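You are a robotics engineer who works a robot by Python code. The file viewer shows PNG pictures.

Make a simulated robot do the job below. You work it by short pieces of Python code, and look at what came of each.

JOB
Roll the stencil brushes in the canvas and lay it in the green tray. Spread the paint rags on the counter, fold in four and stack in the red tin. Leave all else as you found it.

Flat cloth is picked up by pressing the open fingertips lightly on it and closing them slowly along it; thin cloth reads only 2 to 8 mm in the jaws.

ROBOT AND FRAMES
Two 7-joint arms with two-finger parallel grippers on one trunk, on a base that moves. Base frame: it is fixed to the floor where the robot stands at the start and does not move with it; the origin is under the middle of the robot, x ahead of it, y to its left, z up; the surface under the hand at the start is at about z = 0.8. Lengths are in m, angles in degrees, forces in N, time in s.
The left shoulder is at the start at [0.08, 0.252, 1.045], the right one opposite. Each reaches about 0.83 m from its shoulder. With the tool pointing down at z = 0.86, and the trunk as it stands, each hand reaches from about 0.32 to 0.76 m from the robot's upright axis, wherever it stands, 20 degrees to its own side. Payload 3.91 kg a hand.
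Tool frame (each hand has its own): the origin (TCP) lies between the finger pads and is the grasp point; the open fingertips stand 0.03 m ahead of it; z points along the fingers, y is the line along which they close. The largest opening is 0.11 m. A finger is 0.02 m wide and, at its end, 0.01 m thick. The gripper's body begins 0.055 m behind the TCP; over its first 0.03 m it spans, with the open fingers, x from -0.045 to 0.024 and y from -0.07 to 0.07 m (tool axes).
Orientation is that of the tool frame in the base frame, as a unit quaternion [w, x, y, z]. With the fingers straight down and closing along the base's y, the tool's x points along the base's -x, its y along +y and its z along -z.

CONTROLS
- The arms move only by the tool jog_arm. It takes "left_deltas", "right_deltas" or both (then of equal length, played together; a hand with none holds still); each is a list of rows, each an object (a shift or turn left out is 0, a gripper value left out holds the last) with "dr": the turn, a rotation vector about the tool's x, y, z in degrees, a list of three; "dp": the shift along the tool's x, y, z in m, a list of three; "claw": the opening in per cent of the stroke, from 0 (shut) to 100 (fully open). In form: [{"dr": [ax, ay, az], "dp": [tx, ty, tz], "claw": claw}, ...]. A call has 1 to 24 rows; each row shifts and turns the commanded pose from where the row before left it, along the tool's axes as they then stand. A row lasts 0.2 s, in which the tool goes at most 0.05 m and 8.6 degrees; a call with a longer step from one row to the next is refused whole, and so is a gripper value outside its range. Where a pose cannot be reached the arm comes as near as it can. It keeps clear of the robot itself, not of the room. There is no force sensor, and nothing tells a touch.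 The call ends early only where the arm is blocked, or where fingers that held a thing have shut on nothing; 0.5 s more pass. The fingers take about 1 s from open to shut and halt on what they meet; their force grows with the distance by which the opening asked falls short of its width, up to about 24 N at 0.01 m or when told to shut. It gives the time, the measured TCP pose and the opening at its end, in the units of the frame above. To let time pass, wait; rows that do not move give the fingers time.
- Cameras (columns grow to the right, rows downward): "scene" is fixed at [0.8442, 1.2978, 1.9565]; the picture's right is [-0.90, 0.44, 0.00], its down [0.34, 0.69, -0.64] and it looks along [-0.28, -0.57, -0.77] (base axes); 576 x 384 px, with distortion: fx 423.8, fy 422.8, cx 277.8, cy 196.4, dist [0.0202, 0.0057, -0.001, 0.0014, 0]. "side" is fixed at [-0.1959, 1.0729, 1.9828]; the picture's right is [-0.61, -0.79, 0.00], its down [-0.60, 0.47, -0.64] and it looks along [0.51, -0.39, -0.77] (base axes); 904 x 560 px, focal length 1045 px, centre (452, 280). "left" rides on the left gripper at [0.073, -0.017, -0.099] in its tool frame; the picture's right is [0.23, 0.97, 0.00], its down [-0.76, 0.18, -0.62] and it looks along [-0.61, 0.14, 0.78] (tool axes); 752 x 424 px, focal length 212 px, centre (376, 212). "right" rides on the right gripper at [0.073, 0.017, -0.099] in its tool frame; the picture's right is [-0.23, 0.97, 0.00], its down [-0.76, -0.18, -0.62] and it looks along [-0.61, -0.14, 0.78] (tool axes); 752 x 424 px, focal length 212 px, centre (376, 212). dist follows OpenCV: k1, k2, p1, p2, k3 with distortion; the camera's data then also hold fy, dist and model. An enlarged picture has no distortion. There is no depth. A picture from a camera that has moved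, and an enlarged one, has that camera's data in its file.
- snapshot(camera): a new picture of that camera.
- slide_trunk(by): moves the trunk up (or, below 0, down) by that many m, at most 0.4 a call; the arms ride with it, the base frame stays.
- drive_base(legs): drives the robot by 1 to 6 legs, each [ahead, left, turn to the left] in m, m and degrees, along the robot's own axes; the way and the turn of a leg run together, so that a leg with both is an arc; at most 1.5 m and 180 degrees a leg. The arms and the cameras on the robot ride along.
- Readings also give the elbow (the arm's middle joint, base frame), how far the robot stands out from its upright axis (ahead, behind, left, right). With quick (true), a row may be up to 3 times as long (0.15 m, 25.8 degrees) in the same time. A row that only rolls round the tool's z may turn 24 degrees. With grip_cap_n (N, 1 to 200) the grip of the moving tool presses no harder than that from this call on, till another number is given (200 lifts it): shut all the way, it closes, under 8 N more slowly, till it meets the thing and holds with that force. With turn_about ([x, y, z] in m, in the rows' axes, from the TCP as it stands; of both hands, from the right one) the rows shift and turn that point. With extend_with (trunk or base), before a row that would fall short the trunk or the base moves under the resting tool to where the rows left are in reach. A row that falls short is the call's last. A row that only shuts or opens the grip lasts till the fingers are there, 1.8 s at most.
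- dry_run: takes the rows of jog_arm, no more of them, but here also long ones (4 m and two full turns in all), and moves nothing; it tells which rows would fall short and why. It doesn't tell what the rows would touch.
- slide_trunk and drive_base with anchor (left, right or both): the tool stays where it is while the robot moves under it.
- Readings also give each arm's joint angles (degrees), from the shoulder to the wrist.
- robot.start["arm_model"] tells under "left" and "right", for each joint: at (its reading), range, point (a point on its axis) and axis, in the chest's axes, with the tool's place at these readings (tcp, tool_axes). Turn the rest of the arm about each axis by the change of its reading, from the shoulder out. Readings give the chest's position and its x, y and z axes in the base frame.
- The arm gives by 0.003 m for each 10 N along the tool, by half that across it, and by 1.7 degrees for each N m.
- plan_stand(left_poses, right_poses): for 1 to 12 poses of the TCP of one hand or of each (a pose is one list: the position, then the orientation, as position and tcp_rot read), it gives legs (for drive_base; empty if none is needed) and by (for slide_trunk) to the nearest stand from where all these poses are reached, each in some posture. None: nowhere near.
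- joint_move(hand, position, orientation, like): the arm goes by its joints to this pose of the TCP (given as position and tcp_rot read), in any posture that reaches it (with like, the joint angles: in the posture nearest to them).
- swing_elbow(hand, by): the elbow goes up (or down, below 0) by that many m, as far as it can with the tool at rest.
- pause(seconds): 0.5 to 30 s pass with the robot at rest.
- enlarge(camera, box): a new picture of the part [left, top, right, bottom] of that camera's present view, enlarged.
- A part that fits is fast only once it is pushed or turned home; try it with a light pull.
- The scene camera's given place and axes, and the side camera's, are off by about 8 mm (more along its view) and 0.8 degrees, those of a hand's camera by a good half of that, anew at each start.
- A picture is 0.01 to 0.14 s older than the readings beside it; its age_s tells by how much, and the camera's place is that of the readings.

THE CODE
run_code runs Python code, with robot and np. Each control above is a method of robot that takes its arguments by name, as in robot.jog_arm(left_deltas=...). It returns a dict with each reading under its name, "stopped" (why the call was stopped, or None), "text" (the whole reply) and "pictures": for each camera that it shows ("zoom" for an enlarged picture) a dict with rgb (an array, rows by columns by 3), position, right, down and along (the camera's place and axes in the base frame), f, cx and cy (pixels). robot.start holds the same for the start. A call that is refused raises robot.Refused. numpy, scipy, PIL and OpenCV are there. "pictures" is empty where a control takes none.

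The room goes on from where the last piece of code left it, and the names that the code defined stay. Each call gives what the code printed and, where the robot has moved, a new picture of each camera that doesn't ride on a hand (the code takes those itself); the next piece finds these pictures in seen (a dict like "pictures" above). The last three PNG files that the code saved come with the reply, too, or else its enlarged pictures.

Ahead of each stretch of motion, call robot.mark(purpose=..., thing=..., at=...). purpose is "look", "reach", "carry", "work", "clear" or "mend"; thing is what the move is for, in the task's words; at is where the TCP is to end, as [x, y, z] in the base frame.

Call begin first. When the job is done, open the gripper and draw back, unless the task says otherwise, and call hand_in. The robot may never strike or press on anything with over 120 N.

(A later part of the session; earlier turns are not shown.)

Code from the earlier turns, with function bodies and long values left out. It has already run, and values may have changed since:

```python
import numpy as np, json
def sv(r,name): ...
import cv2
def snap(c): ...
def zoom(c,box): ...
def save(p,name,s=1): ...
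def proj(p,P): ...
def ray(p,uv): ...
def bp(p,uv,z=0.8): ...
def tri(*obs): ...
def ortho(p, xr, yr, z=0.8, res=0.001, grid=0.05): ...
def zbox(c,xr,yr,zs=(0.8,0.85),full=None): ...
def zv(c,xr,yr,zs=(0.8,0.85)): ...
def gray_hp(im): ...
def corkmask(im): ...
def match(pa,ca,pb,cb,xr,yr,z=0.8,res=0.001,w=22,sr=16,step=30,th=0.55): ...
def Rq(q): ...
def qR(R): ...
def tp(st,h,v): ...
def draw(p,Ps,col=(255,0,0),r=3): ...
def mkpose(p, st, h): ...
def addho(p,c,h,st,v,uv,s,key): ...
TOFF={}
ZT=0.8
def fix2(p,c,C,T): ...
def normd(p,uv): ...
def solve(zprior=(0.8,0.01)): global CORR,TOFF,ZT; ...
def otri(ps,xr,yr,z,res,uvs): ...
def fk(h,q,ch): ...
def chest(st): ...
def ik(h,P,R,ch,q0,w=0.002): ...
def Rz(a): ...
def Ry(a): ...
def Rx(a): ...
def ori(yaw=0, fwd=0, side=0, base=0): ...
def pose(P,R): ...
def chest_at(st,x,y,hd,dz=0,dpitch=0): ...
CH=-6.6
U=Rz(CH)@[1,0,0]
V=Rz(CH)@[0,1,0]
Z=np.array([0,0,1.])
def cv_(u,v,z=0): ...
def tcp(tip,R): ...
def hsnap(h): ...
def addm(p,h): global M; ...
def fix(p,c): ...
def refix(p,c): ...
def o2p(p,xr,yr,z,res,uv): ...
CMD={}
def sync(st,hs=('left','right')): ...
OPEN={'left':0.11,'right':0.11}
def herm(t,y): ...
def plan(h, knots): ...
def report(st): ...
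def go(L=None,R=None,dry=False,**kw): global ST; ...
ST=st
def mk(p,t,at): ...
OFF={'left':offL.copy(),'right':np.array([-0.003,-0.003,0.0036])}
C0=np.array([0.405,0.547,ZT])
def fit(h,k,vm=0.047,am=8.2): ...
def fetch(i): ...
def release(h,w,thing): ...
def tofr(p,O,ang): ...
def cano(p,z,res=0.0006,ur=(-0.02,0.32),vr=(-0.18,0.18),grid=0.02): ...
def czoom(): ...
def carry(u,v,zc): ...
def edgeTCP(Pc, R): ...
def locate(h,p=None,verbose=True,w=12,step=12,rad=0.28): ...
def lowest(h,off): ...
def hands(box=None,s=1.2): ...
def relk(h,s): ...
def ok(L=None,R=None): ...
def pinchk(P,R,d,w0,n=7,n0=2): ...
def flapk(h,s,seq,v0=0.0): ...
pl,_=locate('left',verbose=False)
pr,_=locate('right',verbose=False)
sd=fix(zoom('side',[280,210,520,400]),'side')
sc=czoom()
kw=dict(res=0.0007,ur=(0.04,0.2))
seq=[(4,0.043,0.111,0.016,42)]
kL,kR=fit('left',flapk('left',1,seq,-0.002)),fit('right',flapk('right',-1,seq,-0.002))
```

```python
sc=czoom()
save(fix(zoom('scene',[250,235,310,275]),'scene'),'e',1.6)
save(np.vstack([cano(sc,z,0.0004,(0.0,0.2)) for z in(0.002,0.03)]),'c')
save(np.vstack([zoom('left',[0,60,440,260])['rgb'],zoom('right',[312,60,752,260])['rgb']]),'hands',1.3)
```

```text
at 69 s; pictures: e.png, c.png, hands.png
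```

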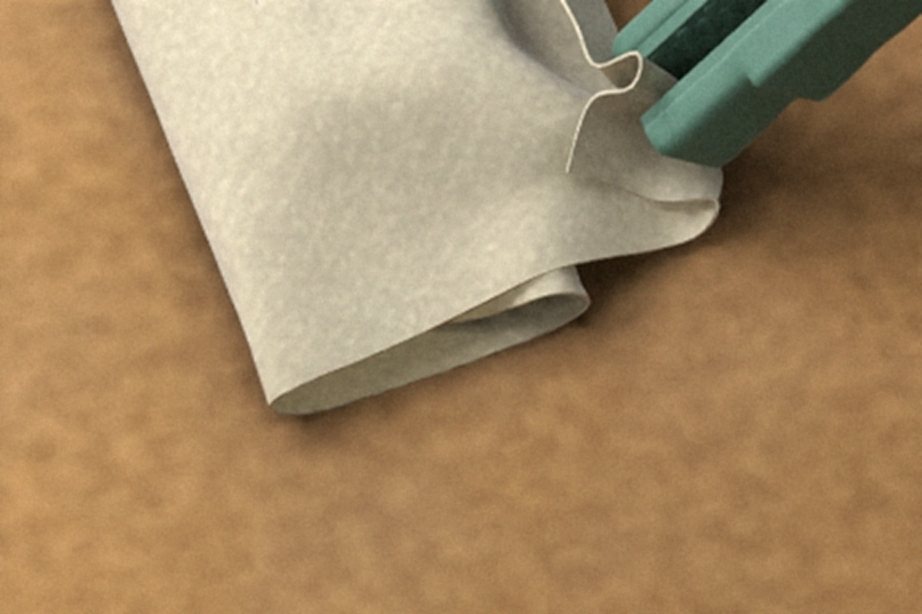

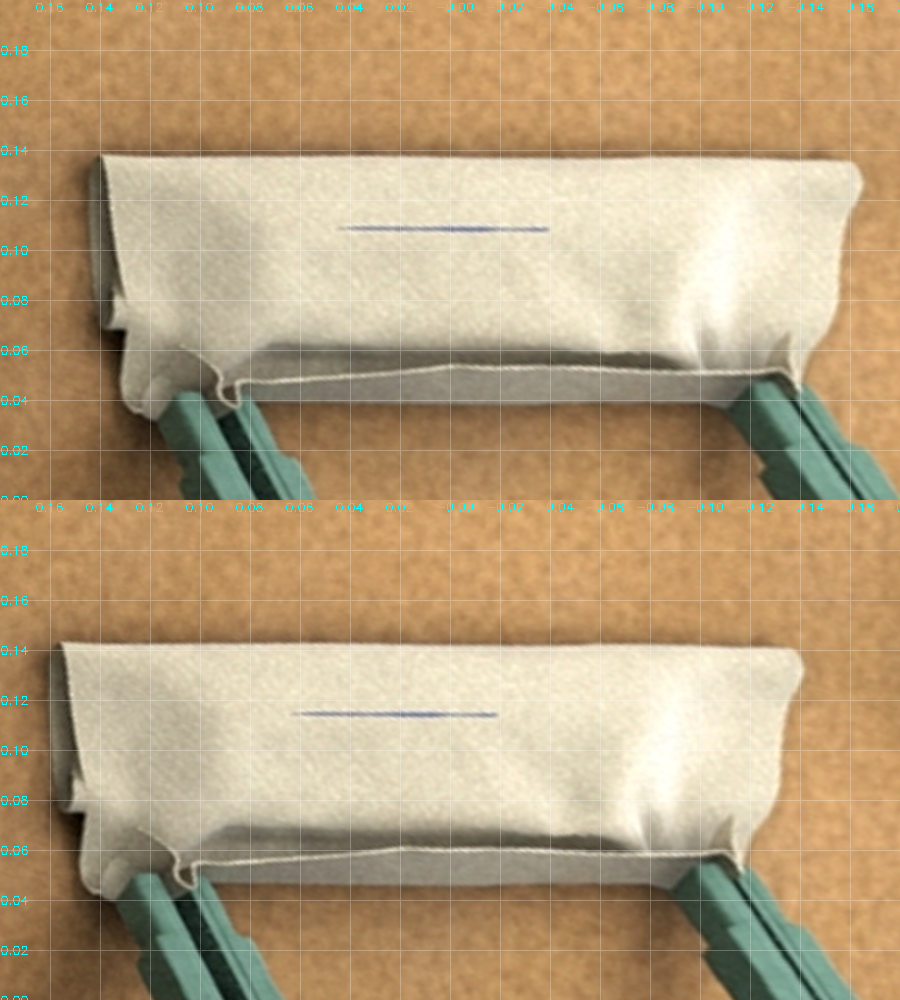

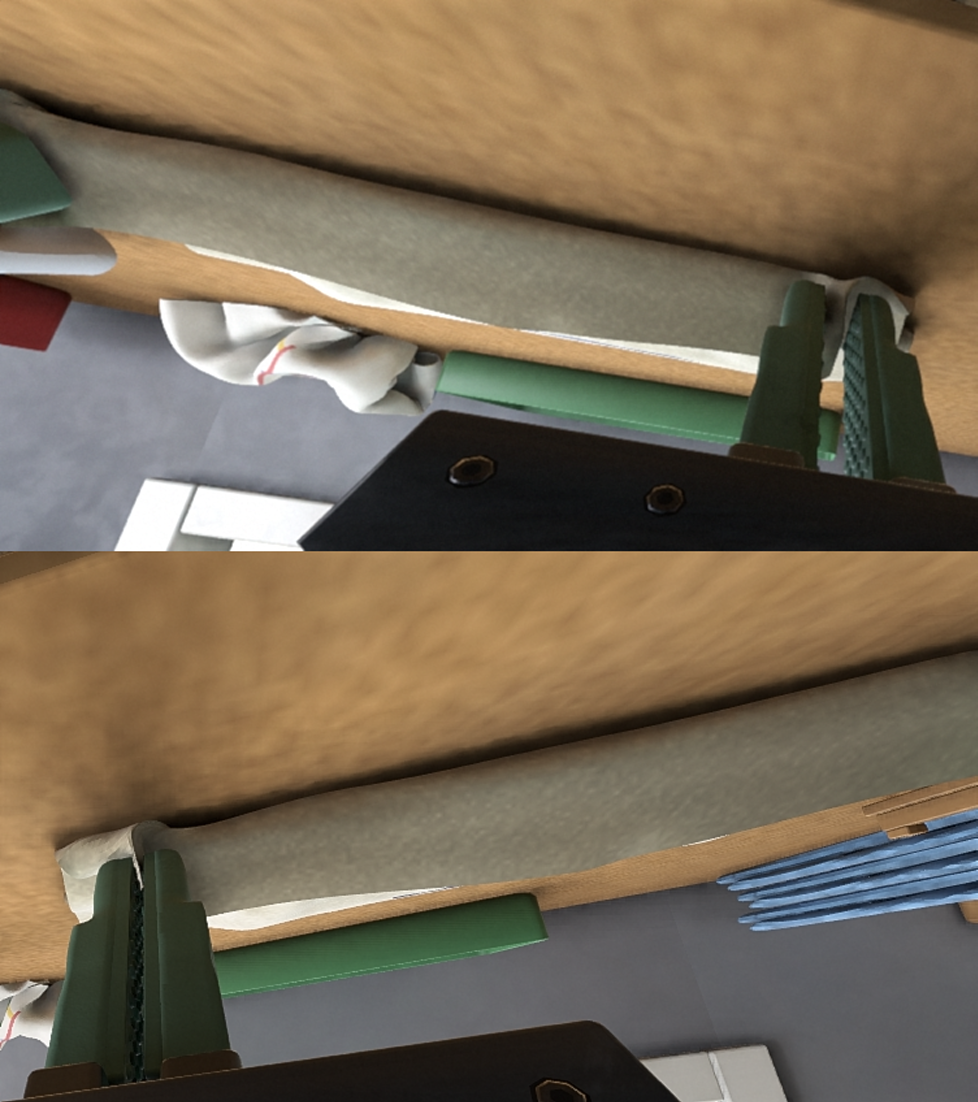

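```python
OFF['left']=np.array([-0.001,0.0,-0.0025]);OFF['right']=np.array([-0.0019,0.0005,0.0062])
seq=[(2,0.055,0.108,0.05,37),(2,0.082,0.107,0.088,28),(2,0.14,0.106,0.115,15),(2,0.21,0.105,0.098,3),(3,0.257,0.105,0.045,-8),(3,0.271,0.105,0.007,-11)]
kL,kR=fit('left',flapk('left',1,seq,-0.002)),fit('right',flapk('right',-1,seq,-0.002))
if ok(kL,kR):
    mk('mend','canvas',kL[-1][1]);go(L=kL,R=kR)
    hands();save(czoom(),'c',1.6);save(zoom('side',[280,210,520,400]),'sd')
```

```text
left [0.693  0.6173 0.8395] off mm [ 0.3 -0.2 -0.6] deg [-0.2  0.2  0.1] w 0.0086 [104.7, 2.6, -89.0, 33.4, 89.2, -90.2, 31.0]
right [0.6698 0.4066 0.8315] off mm [ 0.3 -1.8  0.1] deg [0.2 0.1 0. ] w 0.002 [104.9, 1.6, -92.1, 30.7, 91.9, -88.8, 28.9]
at 72 s; pictures: scene, side, hands.png, c.png, sd.png
```

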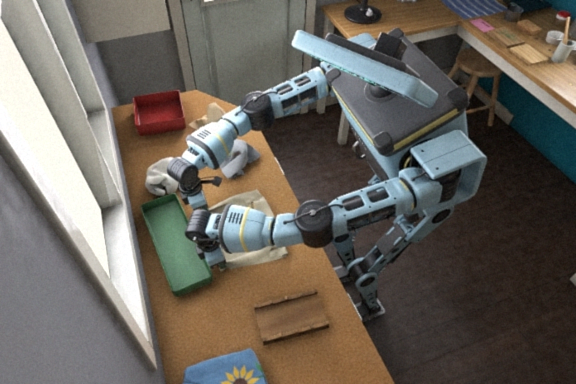

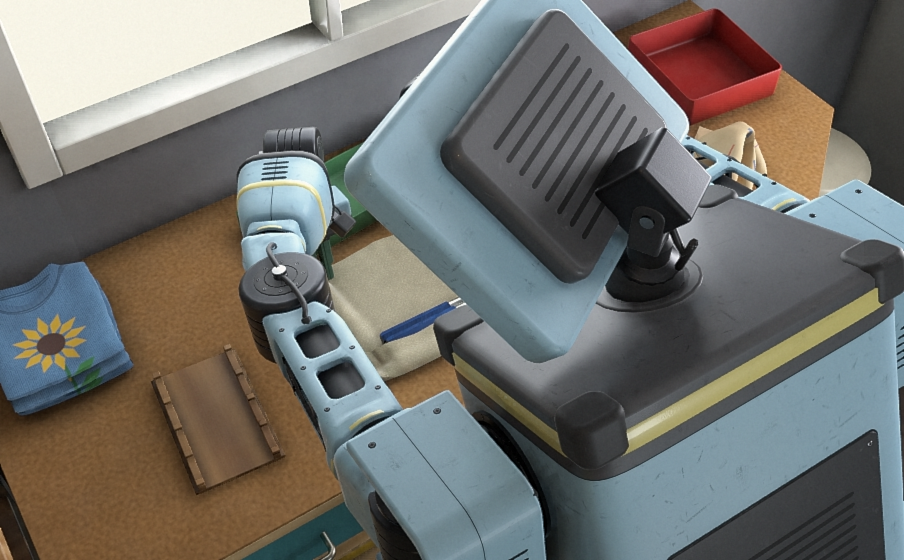

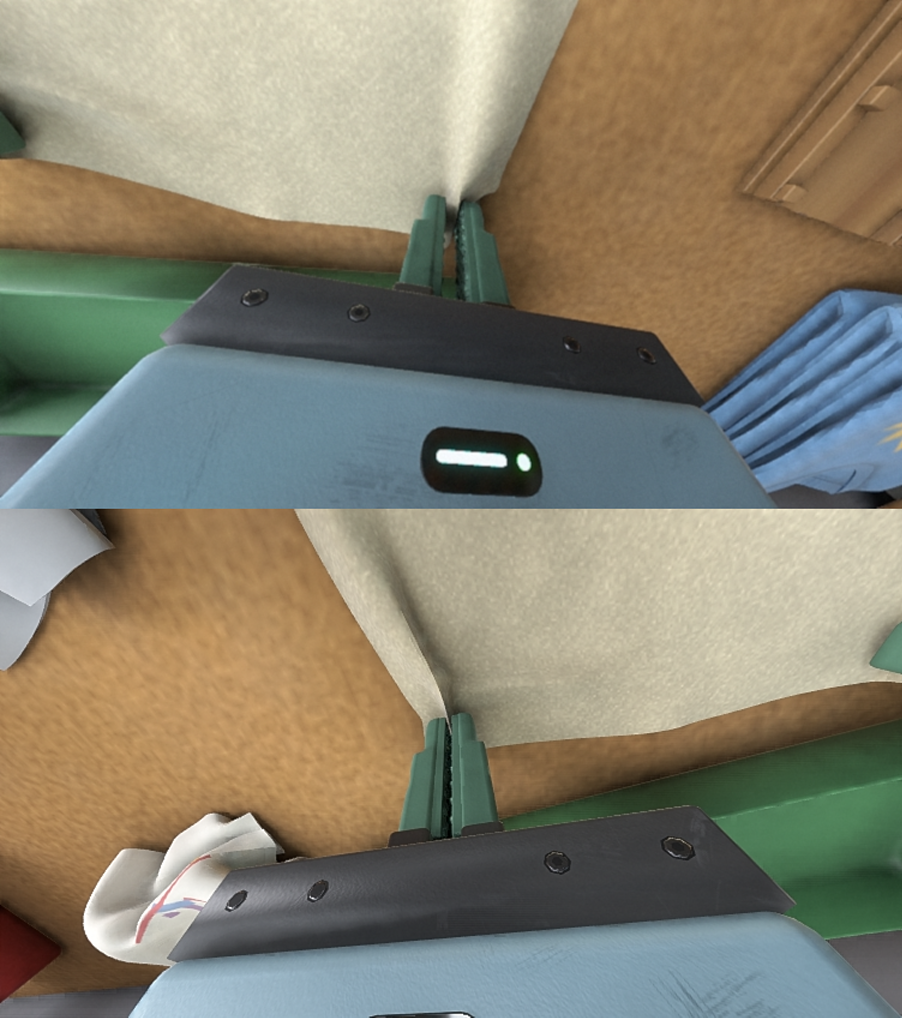

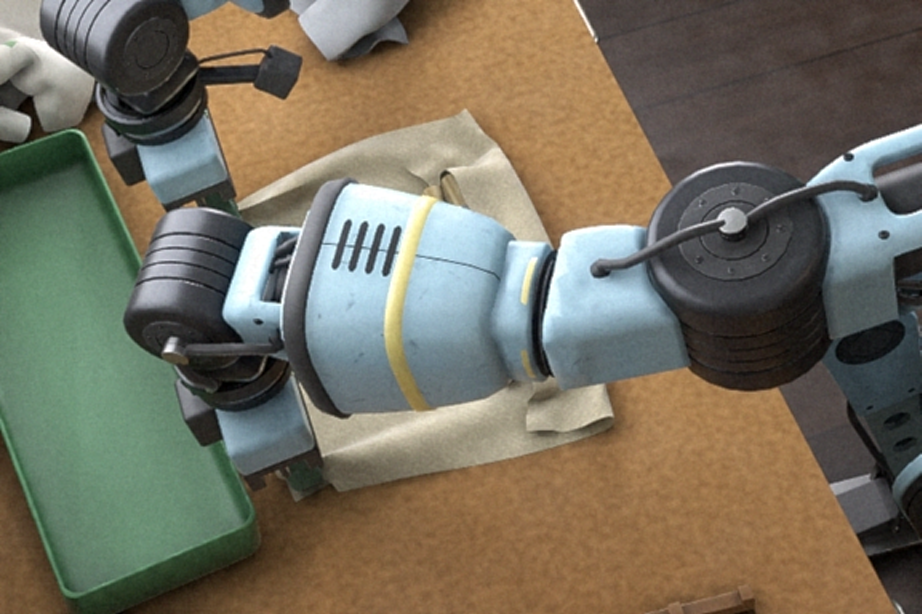

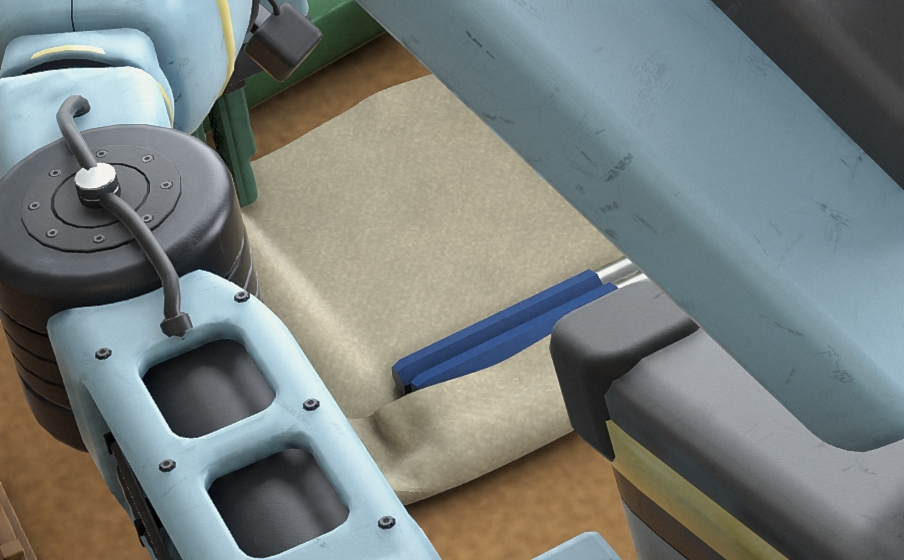

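```python
def relk(h,s):
    P,R=CMD[h];R2=ori(0,0,0,CH)
    return [(4,P+s*0.015*V,R,0.038),(2,P+s*0.017*V-0.01*U+0.025*Z,R,0.04),(6,tcp(cv_(0.12,s*0.135,0.085),R2)-OFF[h],R2,None)]
kL,kR=fit('left',relk('left',1)),fit('right',relk('right',-1))
if ok(kL,kR):
    mk('mend','canvas',kL[-1][1]);go(L=kL,R=kR)
    pl,OFF['left']=locate('left');pr,OFF['right']=locate('right')
    save(np.vstack([zoom('left',[0,20,440,260])['rgb'],zoom('right',[312,20,752,260])['rgb']]),'hands',1.3)
    sc=czoom();kw=dict(res=0.0007,ur=(0.04,0.18))
    save(np.vstack([np.hstack([cano(p,z,**kw) for p in(pl,pr,sc)]) for z in(0.002,0.011,0.02,0.028)]),'c')
```

```text
left [0.5407 0.6671 0.918 ] off mm [-0.  -0.2 -0.7] deg [-0.1 -0.1  0.1] w 0.0409 [111.2, 35.5, -90.1, 108.1, 85.3, -88.3, 72.9]
right [0.5102 0.3966 0.9102] off mm [-0.4 -2.   0.2] deg [-0.1  0.1 -0.1] w 0.0411 [113.0, 35.1, -93.6, 107.3, 86.0, -85.8, 72.3]
left n 113 tip offset mm [-1.9 -1.7 -3.2] rot [-0.55  0.19 -0.29] sd [0.4 0.3 0.3] rms 0.22
right n 151 tip offset mm [-1.6 -0.7  6.2] rot [ 0.04  0.09 -0.05] sd [0.3 0.2 0.3] rms 0.13
at 75 s; pictures: scene, side, hands.png, c.png
```

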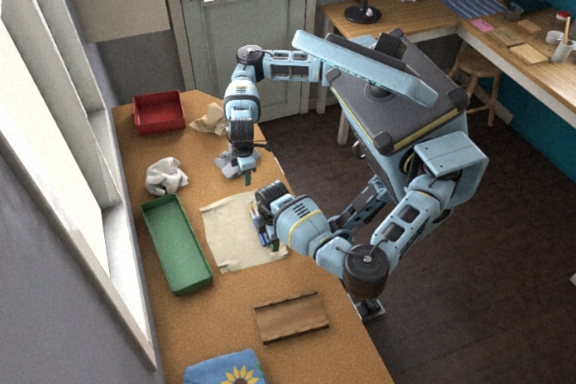

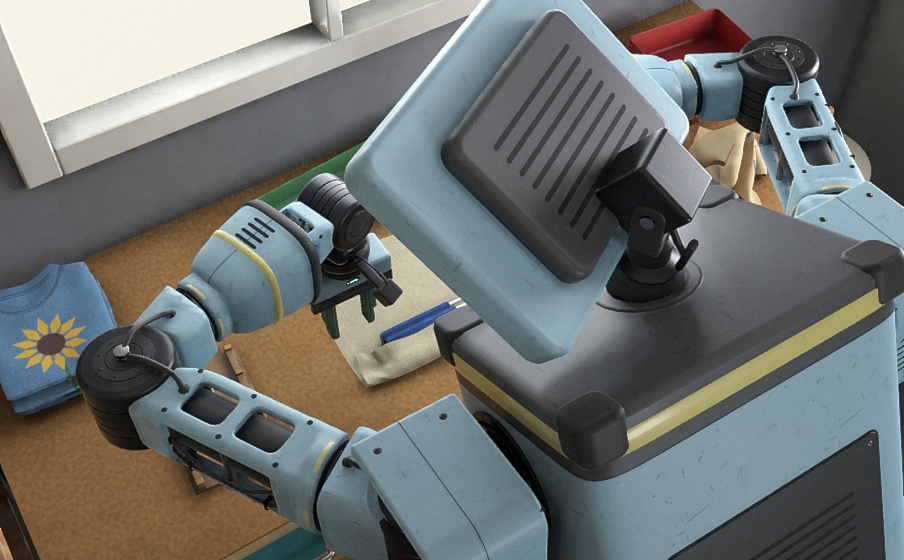

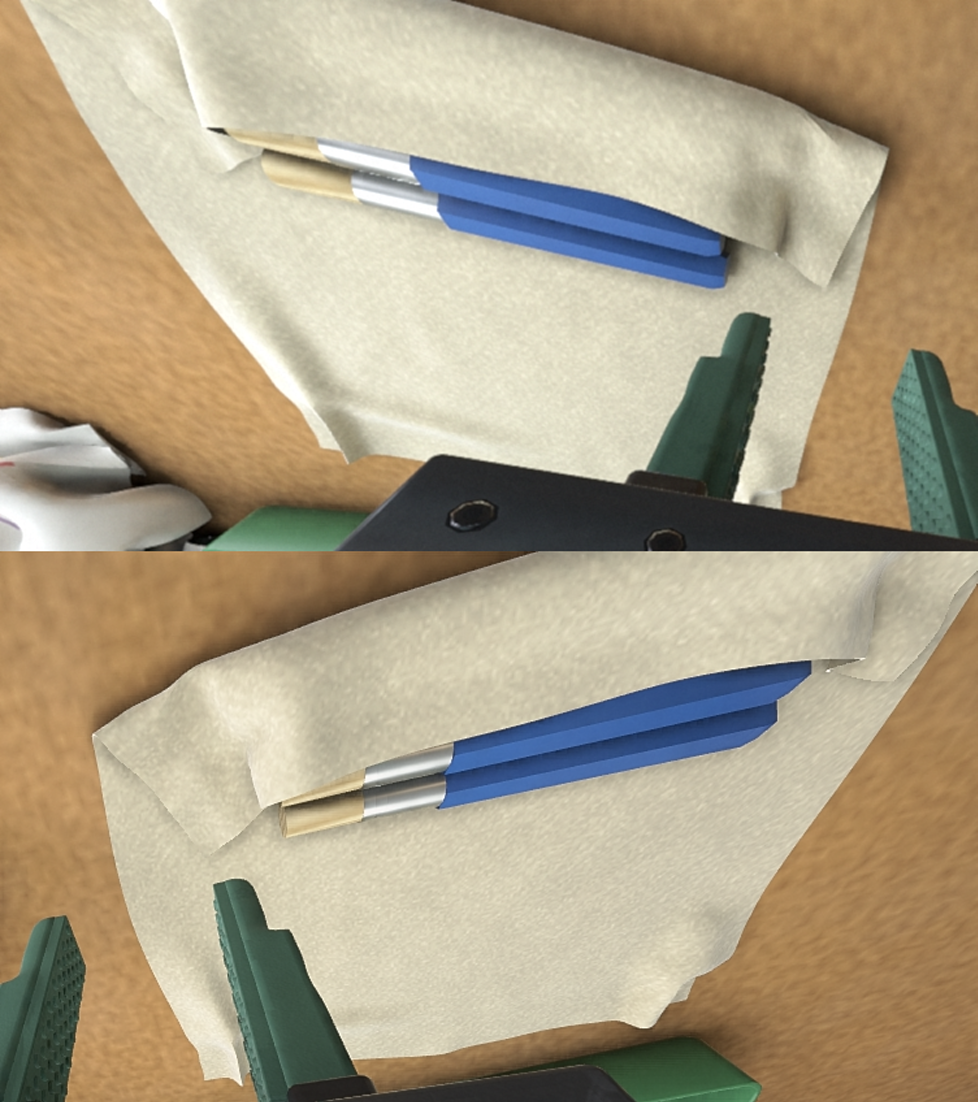

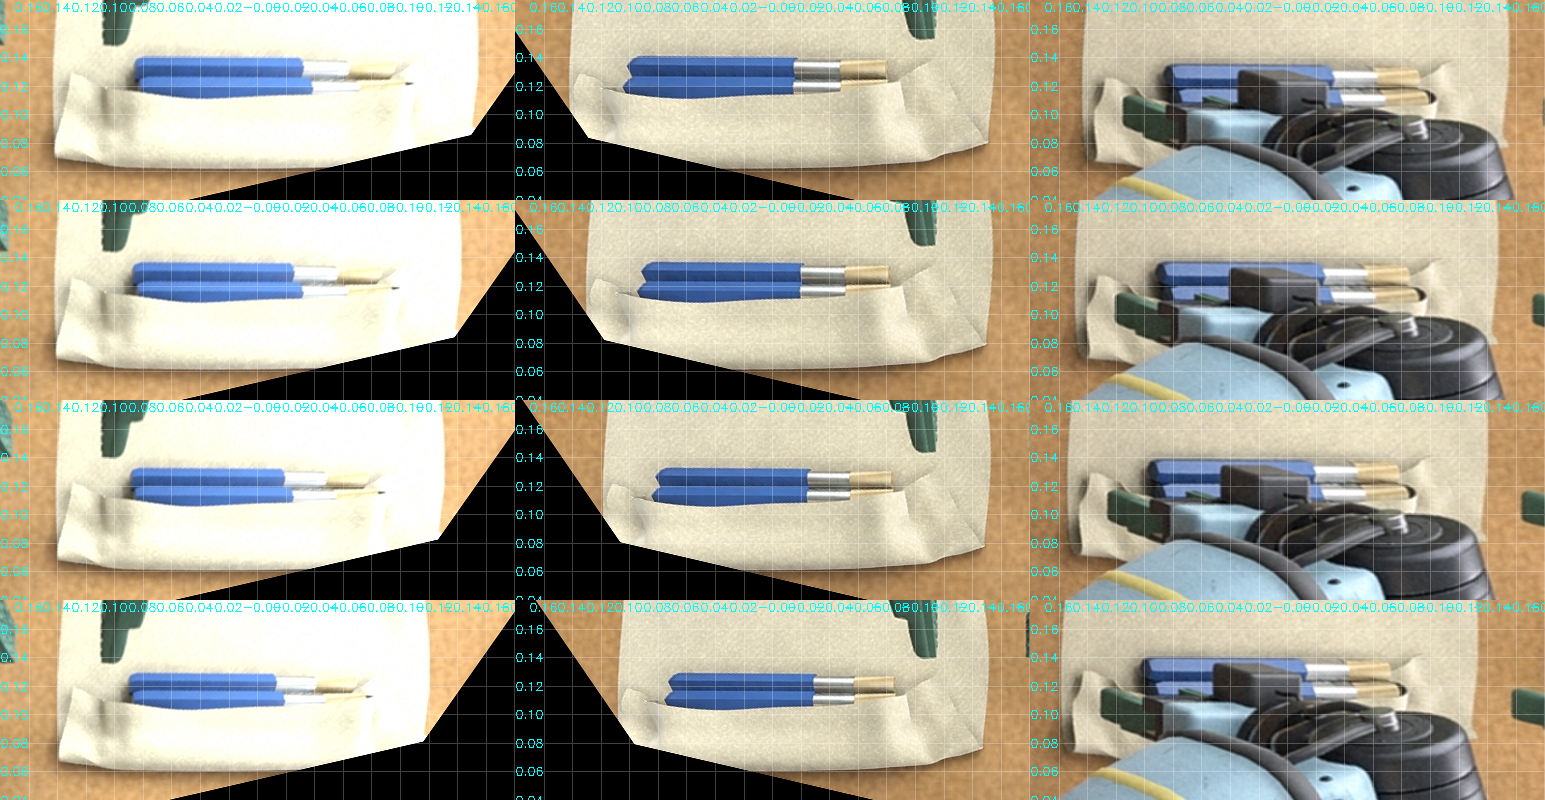

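```python
def hz(h,box,key):
    p=zoom(h,box);p['key']=key;return fix(p,h)
def sweep(ps,xr,yr,zs,res=0.001,win=9,pairs=None):
    best=None;S=[]
    for z in zs:
        G=[];Vd=[]
        for p in ps:
            im=ortho(p,xr,yr,z,res,0);g=cv2.cvtColor(im,cv2.COLOR_RGB2GRAY).astype(np.float32)
            Vd.append(cv2.erode((g>0).astype(np.uint8),np.ones((win,win)))>0)
            g=np.log(g+8);g=cv2.GaussianBlur(g,(0,0),0.6)-cv2.GaussianBlur(g,(0,0),3);G.append(g)
        bl=lambda a:cv2.GaussianBlur(a,(0,0),win/2.5)
        sc=[]
        for i,j in pairs or [(i,j) for i in range(len(ps)) for j in range(i)]:
            n=bl(G[i]*G[j])/np.sqrt(bl(G[i]**2)*bl(G[j]**2)+1e-10);n[~(Vd[i]&Vd[j])]=0;sc.append(n)
        S.append(np.mean(np.clip(sc,-0.1,1),0))
    S=np.array(S);return np.array(zs)[S.argmax(0)],S.max(0)
def hmap(Hm,C,lo,hi,th=0.35):
    im=cv2.applyColorMap(np.clip((Hm-lo)/(hi-lo)*255,0,255).astype(np.uint8),cv2.COLORMAP_JET)[...,::-1].copy();im[C<th]=0;return im
zl=hz('left',[40,0,440,220],pl['key']);zr=hz('right',[312,0,712,220],pr['key'])
ur,vr=(0.04,0.16),(-0.16,0.16)
Hm,C=sweep([tofr(zl,C0,CH),tofr(zr,C0,CH)],ur,vr,ZT+np.arange(0,0.05,0.0007),res=0.0007,win=11)
save(hmap(Hm-ZT,C,0,0.05),'c',2.5)
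for v in(0.05,0,-0.05):
    c=int((vr[1]-v)/0.0007);print(v,[(round(u,3),int(1000*(np.median(Hm[int((ur[1]-u)/0.0007),c-15:c+15])-ZT))) for u in np.arange(0.065,0.115,0.005)])
```

```text
0.05 [(np.float64(0.065), 0), (np.float64(0.07), 0), (np.float64(0.075), 18), (np.float64(0.08), 18), (np.float64(0.085), 18), (np.float64(0.09), 17), (np.float64(0.095), 18), (np.float64(0.1), 18), (np.float64(0.105), 18), (np.float64(0.11), 18)]
0 [(np.float64(0.065), 0), (np.float64(0.07), 17), (np.float64(0.075), 18), (np.float64(0.08), 18), (np.float64(0.085), 18), (np.float64(0.09), 17), (np.float64(0.095), 28), (np.float64(0.1), 19), (np.float64(0.105), 21), (np.float64(0.11), 19)]
-0.05 [(np.float64(0.065), 0), (np.float64(0.07), 3), (np.float64(0.075), 2), (np.float64(0.08), 18), (np.float64(0.085), 17), (np.float64(0.09), 17), (np.float64(0.095), 18), (np.float64(0.1), 20), (np.float64(0.105), 21), (np.float64(0.11), 21)]
at 75 s; pictures: c.png
```

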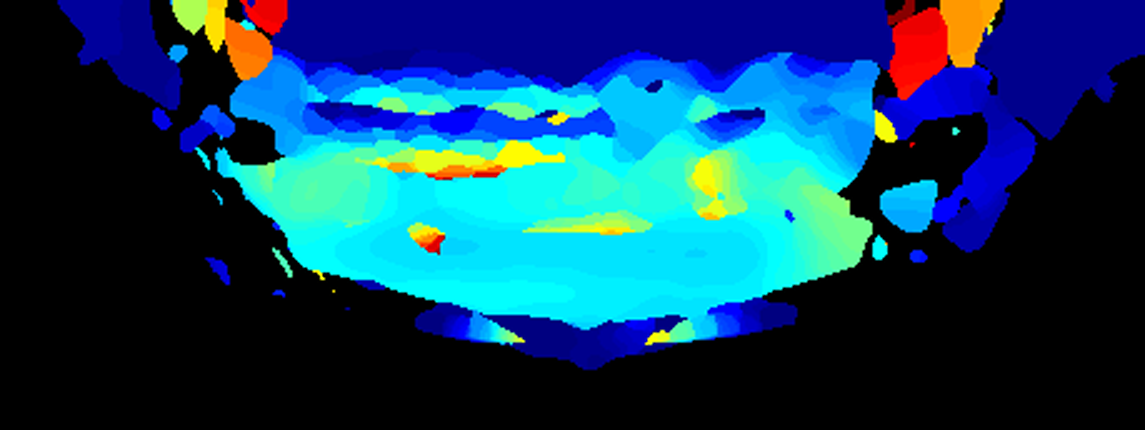

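```python
zl2=hz('left',[280,50,440,170],pl['key']);zr2=hz('right',[320,60,480,180],pr['key'])
sd=fix(zoom('side',[330,300,450,400]),'side')
sR=fix(zoom('scene',[235,180,295,220]),'scene');sL=fix(zoom('scene',[250,230,310,270]),'scene')
ur=(0.05,0.15)
zs=ZT+np.arange(0,0.04,0.0007)
out=[]
for vr,ps,ref in(((0.06,0.16),[zl2,sd],zl2),((-0.16,-0.06),[zr2,sR],zr2)):
    Hm,C=sweep([tofr(p,C0,CH) for p in ps],ur,vr,zs,res=0.0005,win=13)
    out.append(np.hstack([cv2.resize(hmap(Hm-ZT,C,0,0.04,0.25),(400,400),interpolation=0),cano(ref,0.012,0.00025,ur,vr)[:400,:400],cano(ps[1],0.012,0.00025,ur,vr)[:400,:400]]))
save(np.vstack(out),'c')
save(np.hstack([zl2['rgb'],zr2['rgb']]),'hands');save(np.hstack([sL['rgb'],sR['rgb']]),'s',1.3)
```

```text
at 75 s; pictures: c.png, hands.png, s.png
```

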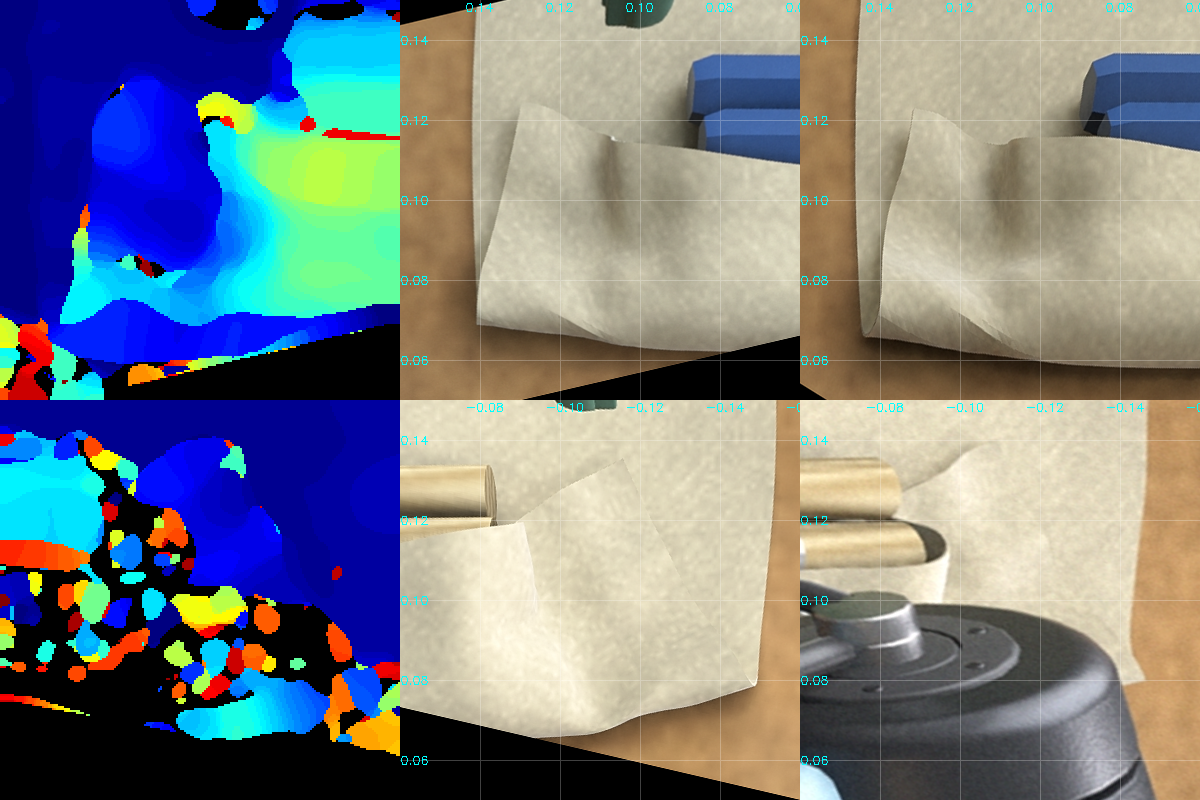

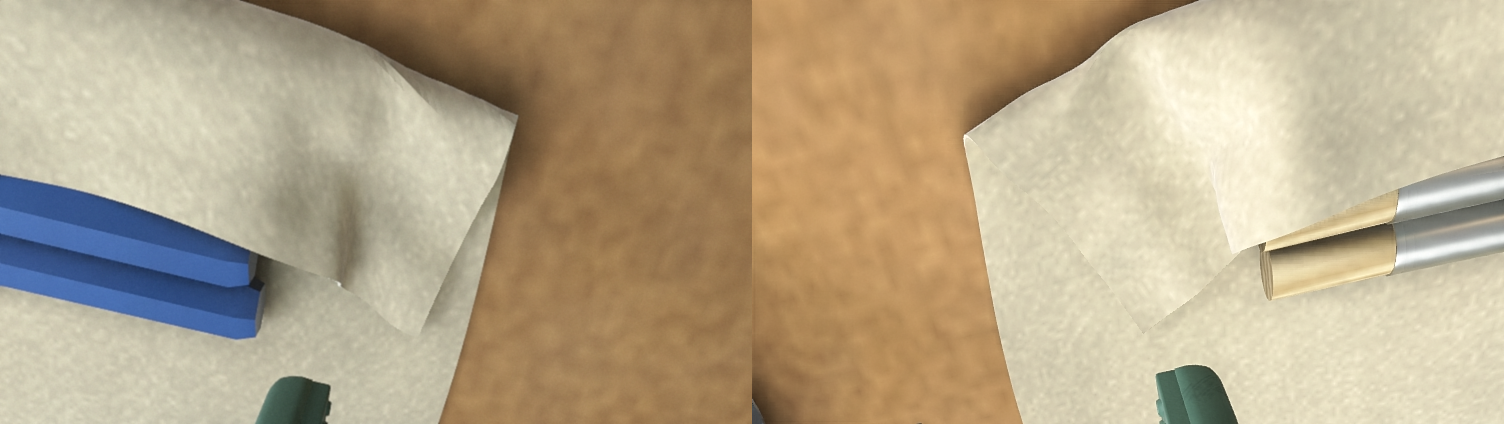

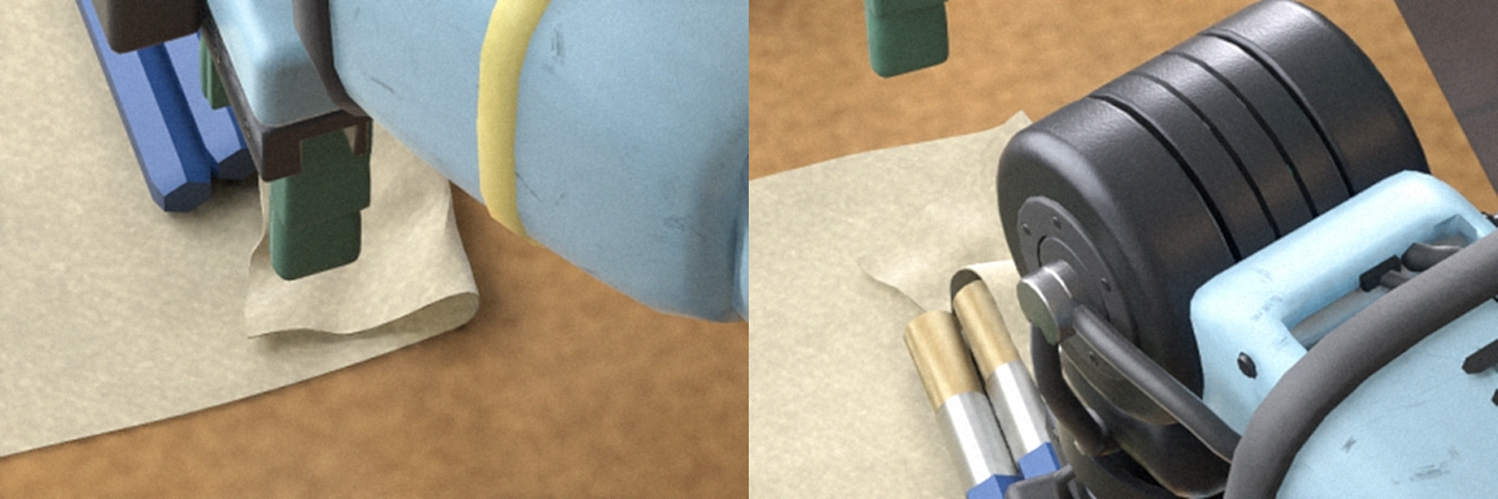

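```python
def uvz(P): d=np.array(P)-C0;return np.round([d@U,d@V,d[2]],4)
a=fix(zoom('scene',[246,196,270,212]),'scene')
save(a,'s',1.6)
zl3=hz('left',[60,40,200,120],pl['key']);zr3=hz('right',[380,90,480,146],pr['key'])
save(np.vstack([zl3['rgb'],zr3['rgb']]),'hands',1.3)
Hm,C=sweep([tofr(p,C0,CH) for p in(zl,zr)],(0.07,0.14),(-0.13,-0.03),zs,res=0.0005,win=9)
for u in(0.095,0.1,0.105,0.11,0.115):
    print(u,[int(1000*(Hm[int((0.14-u)/0.0005),int((-0.03-v)/0.0005)]-ZT)) for v in np.arange(-0.04,-0.125,-0.005)])
```

```text
0.095 [17, 17, 18, 18, 19, 21, 23, 24, 24, 24, 29, 25, 7, 2, 2, 2, 2]
0.1 [19, 18, 19, 20, 8, 21, 23, 25, 25, 37, 14, 14, 6, 6, 1, 2, 2]
0.105 [20, 25, 21, 21, 22, 23, 25, 25, 27, 0, 15, 30, 15, 23, 1, 4, 3]
0.11 [32, 27, 21, 21, 22, 24, 24, 24, 0, 25, 33, 17, 16, 16, 20, 4, 4]
0.115 [29, 23, 32, 35, 20, 20, 20, 18, 19, 35, 28, 32, 17, 19, 20, 4, 4]
at 75 s; pictures: s.png, hands.png
```

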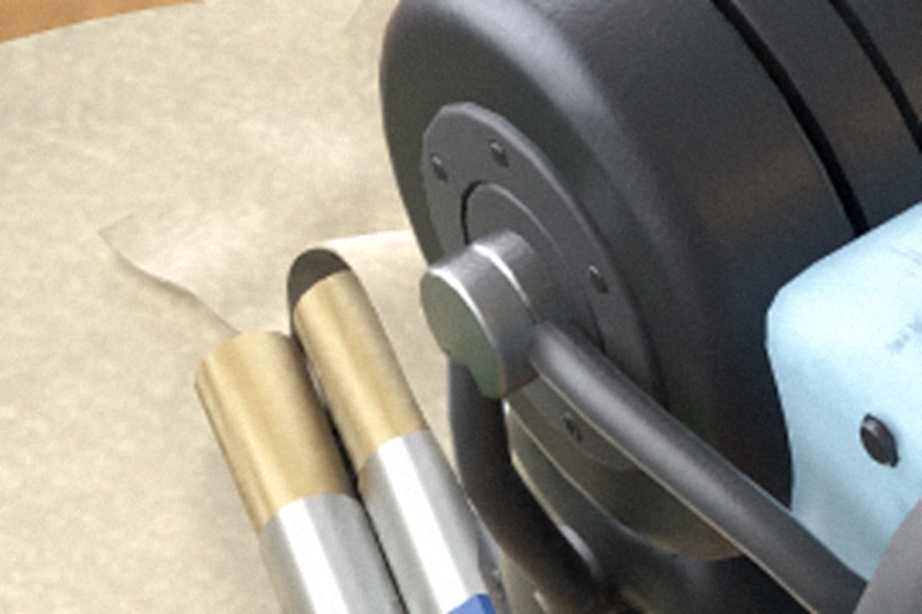

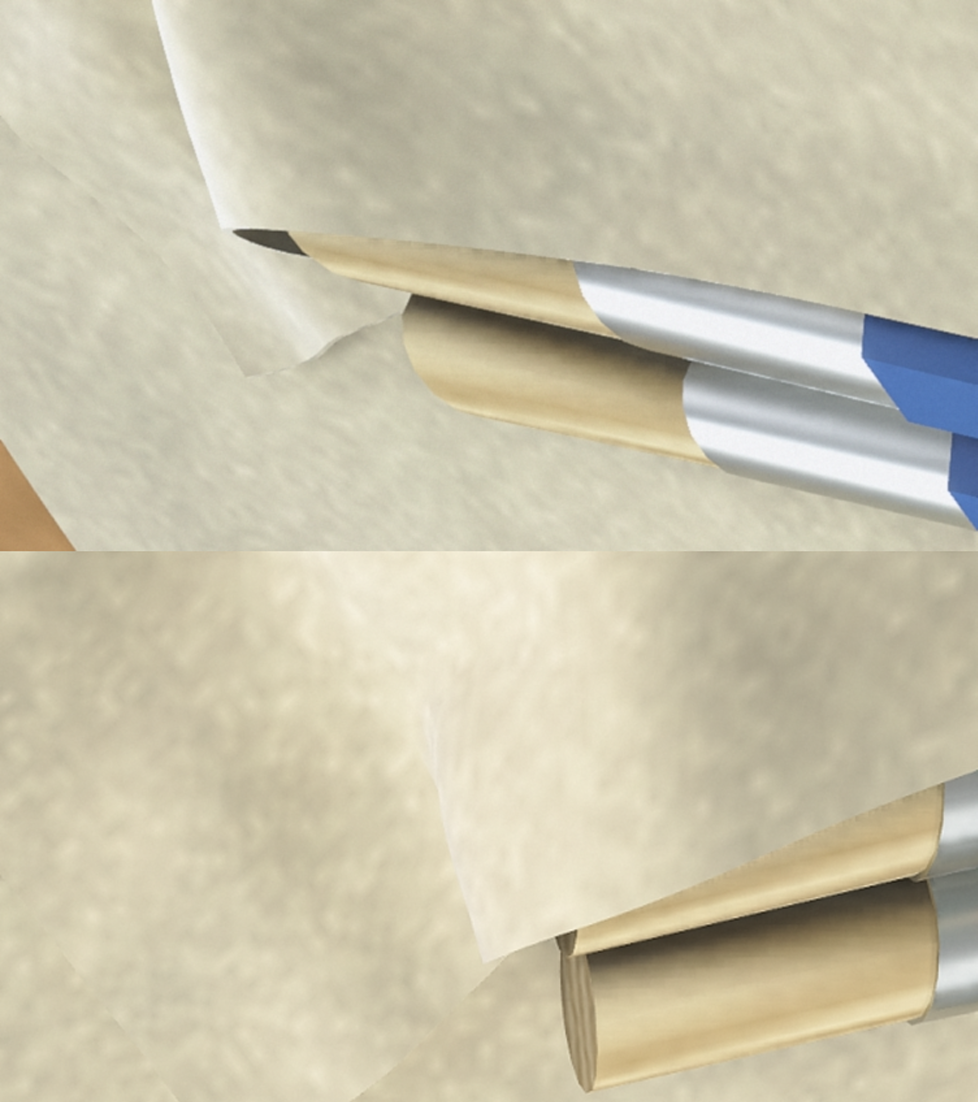

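```python
RL=ori(0,0,-0.8,CH);RR=ori(0,0,1.3,CH)
PL=tcp(cv_(0.108,0.121,0.0036),RL)-OFF['left'];PR=tcp(cv_(0.113,-0.120,0.0030),RR)-OFF['right']+[0,0.0017,0]
kL=[(3,PL+0.035*Z,RL,None),(4,PL,RL,None)];kR=[(3,PR+0.035*Z,RR,None),(4,PR,RR,None)]
mk('mend','canvas',PL);go(L=kL,R=kR)
def tipsz(h,p=None):
    p,o=locate(h,p);x=TOFF[p['key']];w=ST[h+'_grip_width']/2;c0=np.array(p['raw']['position'])
    out=[]
    for s in(-1,1):
        P=[tp(ST,h,(a,s*w,0.03)) for a in(0.01,-0.01)]
        out.append([np.round((q+x[:3]+np.cross(x[3:],q-c0))[2]-ZT,4).item() for q in P])
    print(h,'tip corner heights',out);return p,o
pl,_=tipsz('left');pr,_=tipsz('right')
hands([256,90,496,225])
```

```text
left [0.5281 0.6562 0.8376] off mm [-0.1 -0.7 -0.4] deg [0.2 0.2 0.2] w 0.0409 [103.7, 33.3, -94.9, 106.2, 77.0, -81.3, 74.6]
right [0.5045 0.4147 0.8284] off mm [-0.5 -1.8  0.4] deg [-0.2 -0.   0.1] w 0.0411 [104.3, 32.2, -97.1, 104.4, 77.1, -78.6, 73.6]
left n 51 tip offset mm [-2.4 -1.1 -3.2] rot [-0.3   0.27 -0.23] sd [1.  0.7 1.1] rms 0.15
left tip corner heights [[0.0037, 0.0035], [0.003, 0.0029]]
right n 54 tip offset mm [-0.3 -0.5  6.7] rot [ 0.09  0.23 -0.16] sd [0.6 0.4 0.5] rms 0.14
right tip corner heights [[0.0035, 0.0035], [0.0044, 0.0043]]
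at 77 s; pictures: scene, side, hands.png
```

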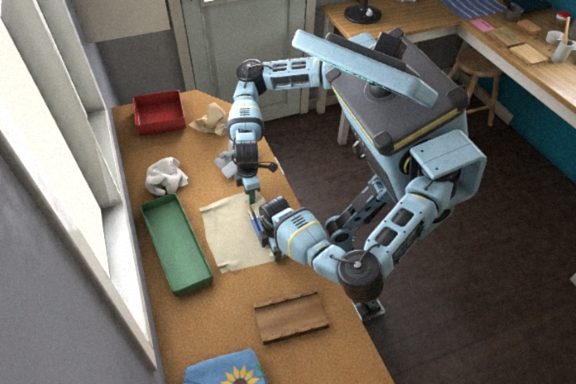

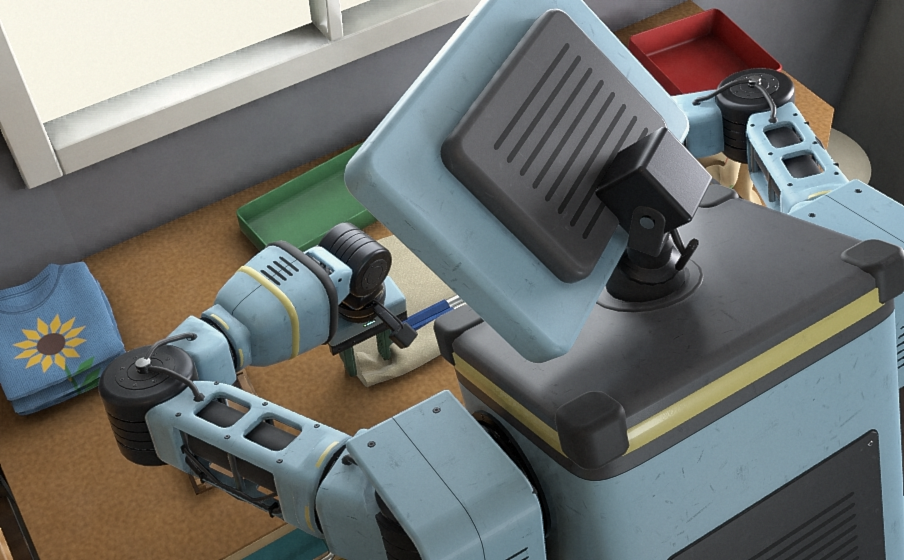

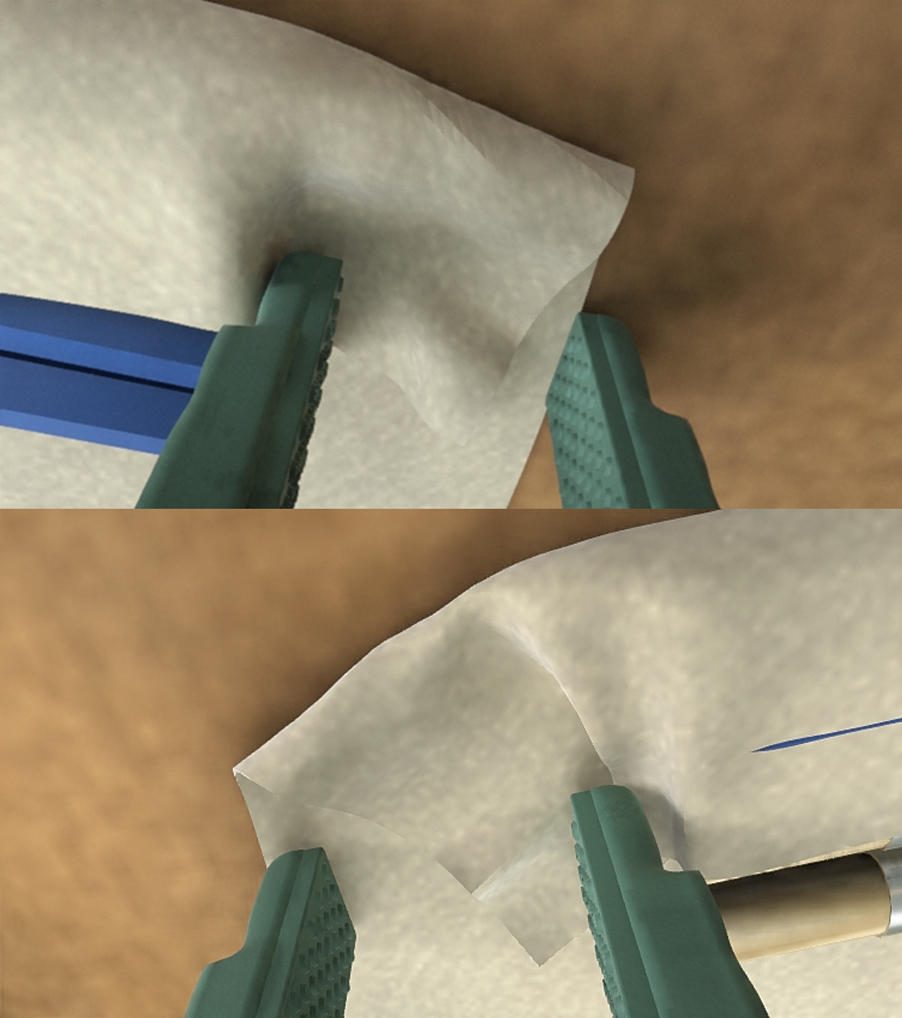

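```python
def closek(h,d,n=7):
    P,R=CMD[h];w0=OPEN[h]
    return [(1,P+d*(i+1)/n,R,w0*(1-(i+1)/n)) for i in range(n)]+[(2,None,None,None)]
kL,kR=closek('left',-0.017*V),closek('right',0.017*V-0.0003*Z)
mk('mend','canvas',kL[-2][1]);go(L=kL,R=kR)
hands([256,90,496,225])
```

```text
left [0.5265 0.6398 0.8381] off mm [ 0.3 -0.2  0.1] deg [0.2 0.2 0.1] w 0.0075 [103.5, 30.6, -94.6, 104.9, 76.9, -81.8, 75.9]
right [0.5065 0.431  0.8275] off mm [-0.4 -2.4 -0.2] deg [-0.  -0.   0.1] w 0.0015 [104.7, 29.6, -97.7, 103.1, 77.5, -78.2, 75.0]
at 79 s; pictures: scene, side, hands.png
```

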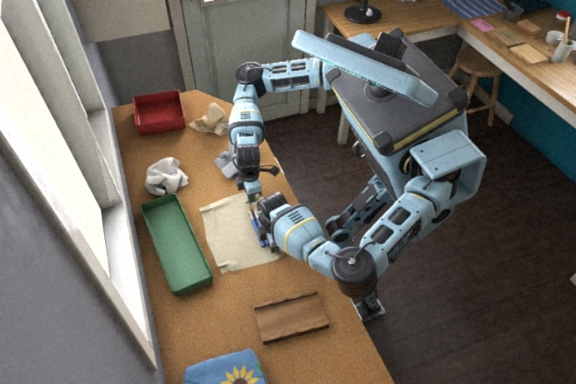

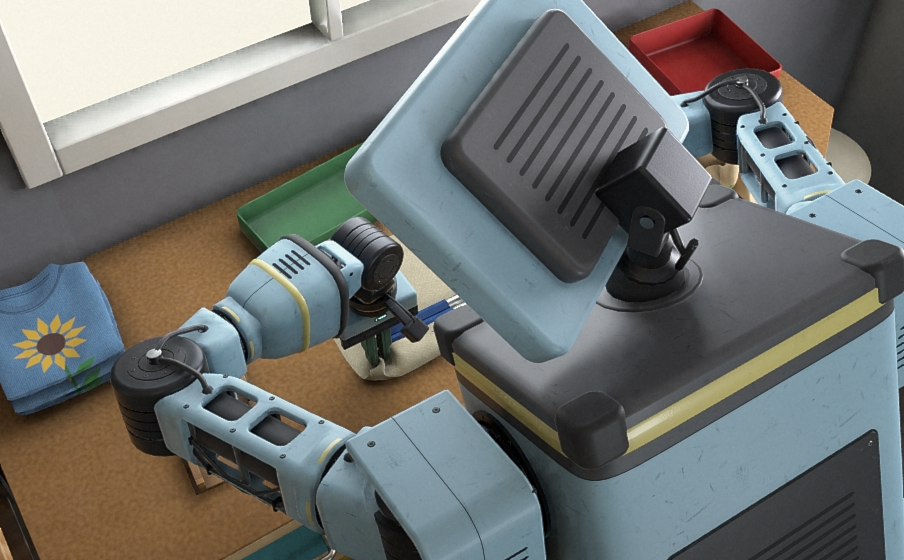

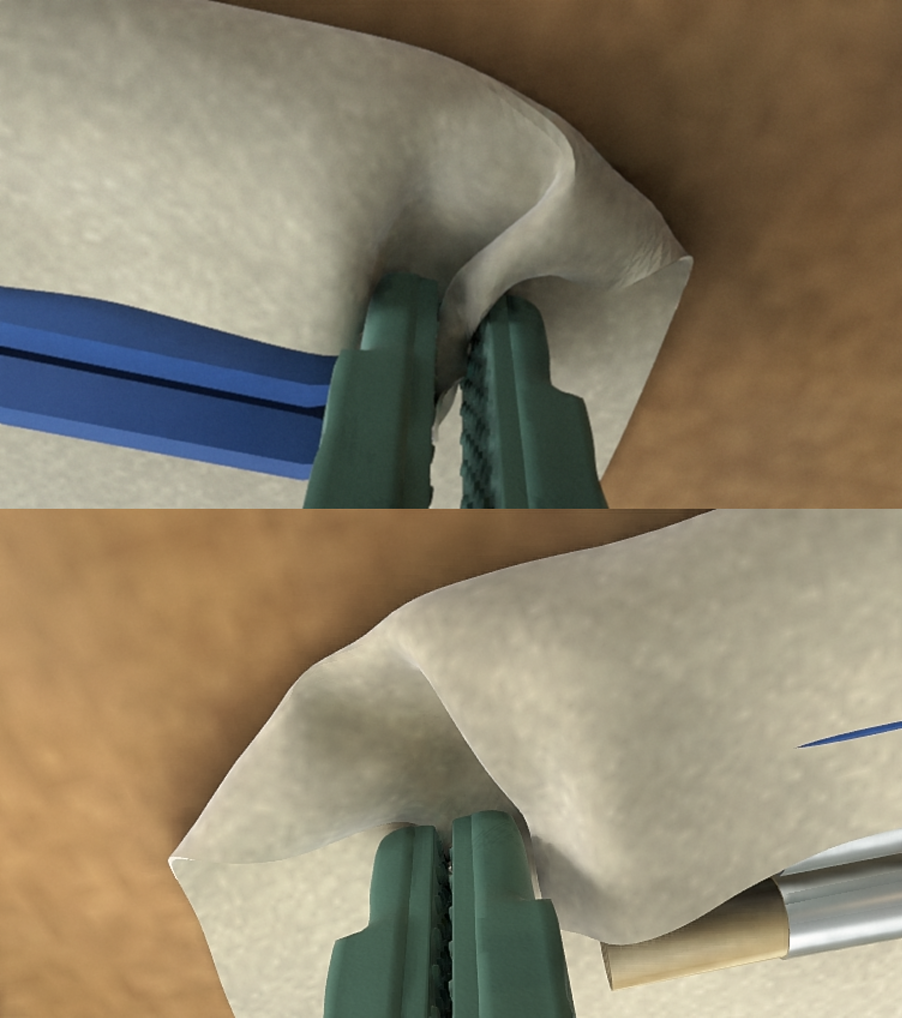

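```python
OFF['left']=np.array([-0.0021,-0.0014,-0.0032]);OFF['right']=np.array([-0.001,-0.002,0.0064])
seq=[(3,0.104,0.110,0.03,0),(3,0.098,0.114,0.056,-4)]
kL,kR=flapk('left',1,seq),flapk('right',-1,seq)
mk('mend','canvas',kL[-1][1]);go(L=kL,R=kR)
def wide(s=1.3): save(np.vstack([zoom('left',[0,20,440,260])['rgb'],zoom('right',[312,20,752,260])['rgb']]),'hands',s)
wide();save(czoom(),'c',1.6)
```

```text
left [0.5197 0.6503 0.8902] off mm [ 0.1  0.2 -0.1] deg [-0.1  0.3 -0. ] w 0.0073 [108.7, 32.4, -91.8, 107.0, 86.3, -87.4, 74.9]
right [0.4919 0.4222 0.8809] off mm [-0.4 -2.1  0.2] deg [0.  0.2 0.2] w 0.0015 [109.1, 31.6, -93.9, 106.5, 86.2, -85.5, 74.8]
at 80 s; pictures: scene, side, hands.png, c.png
```

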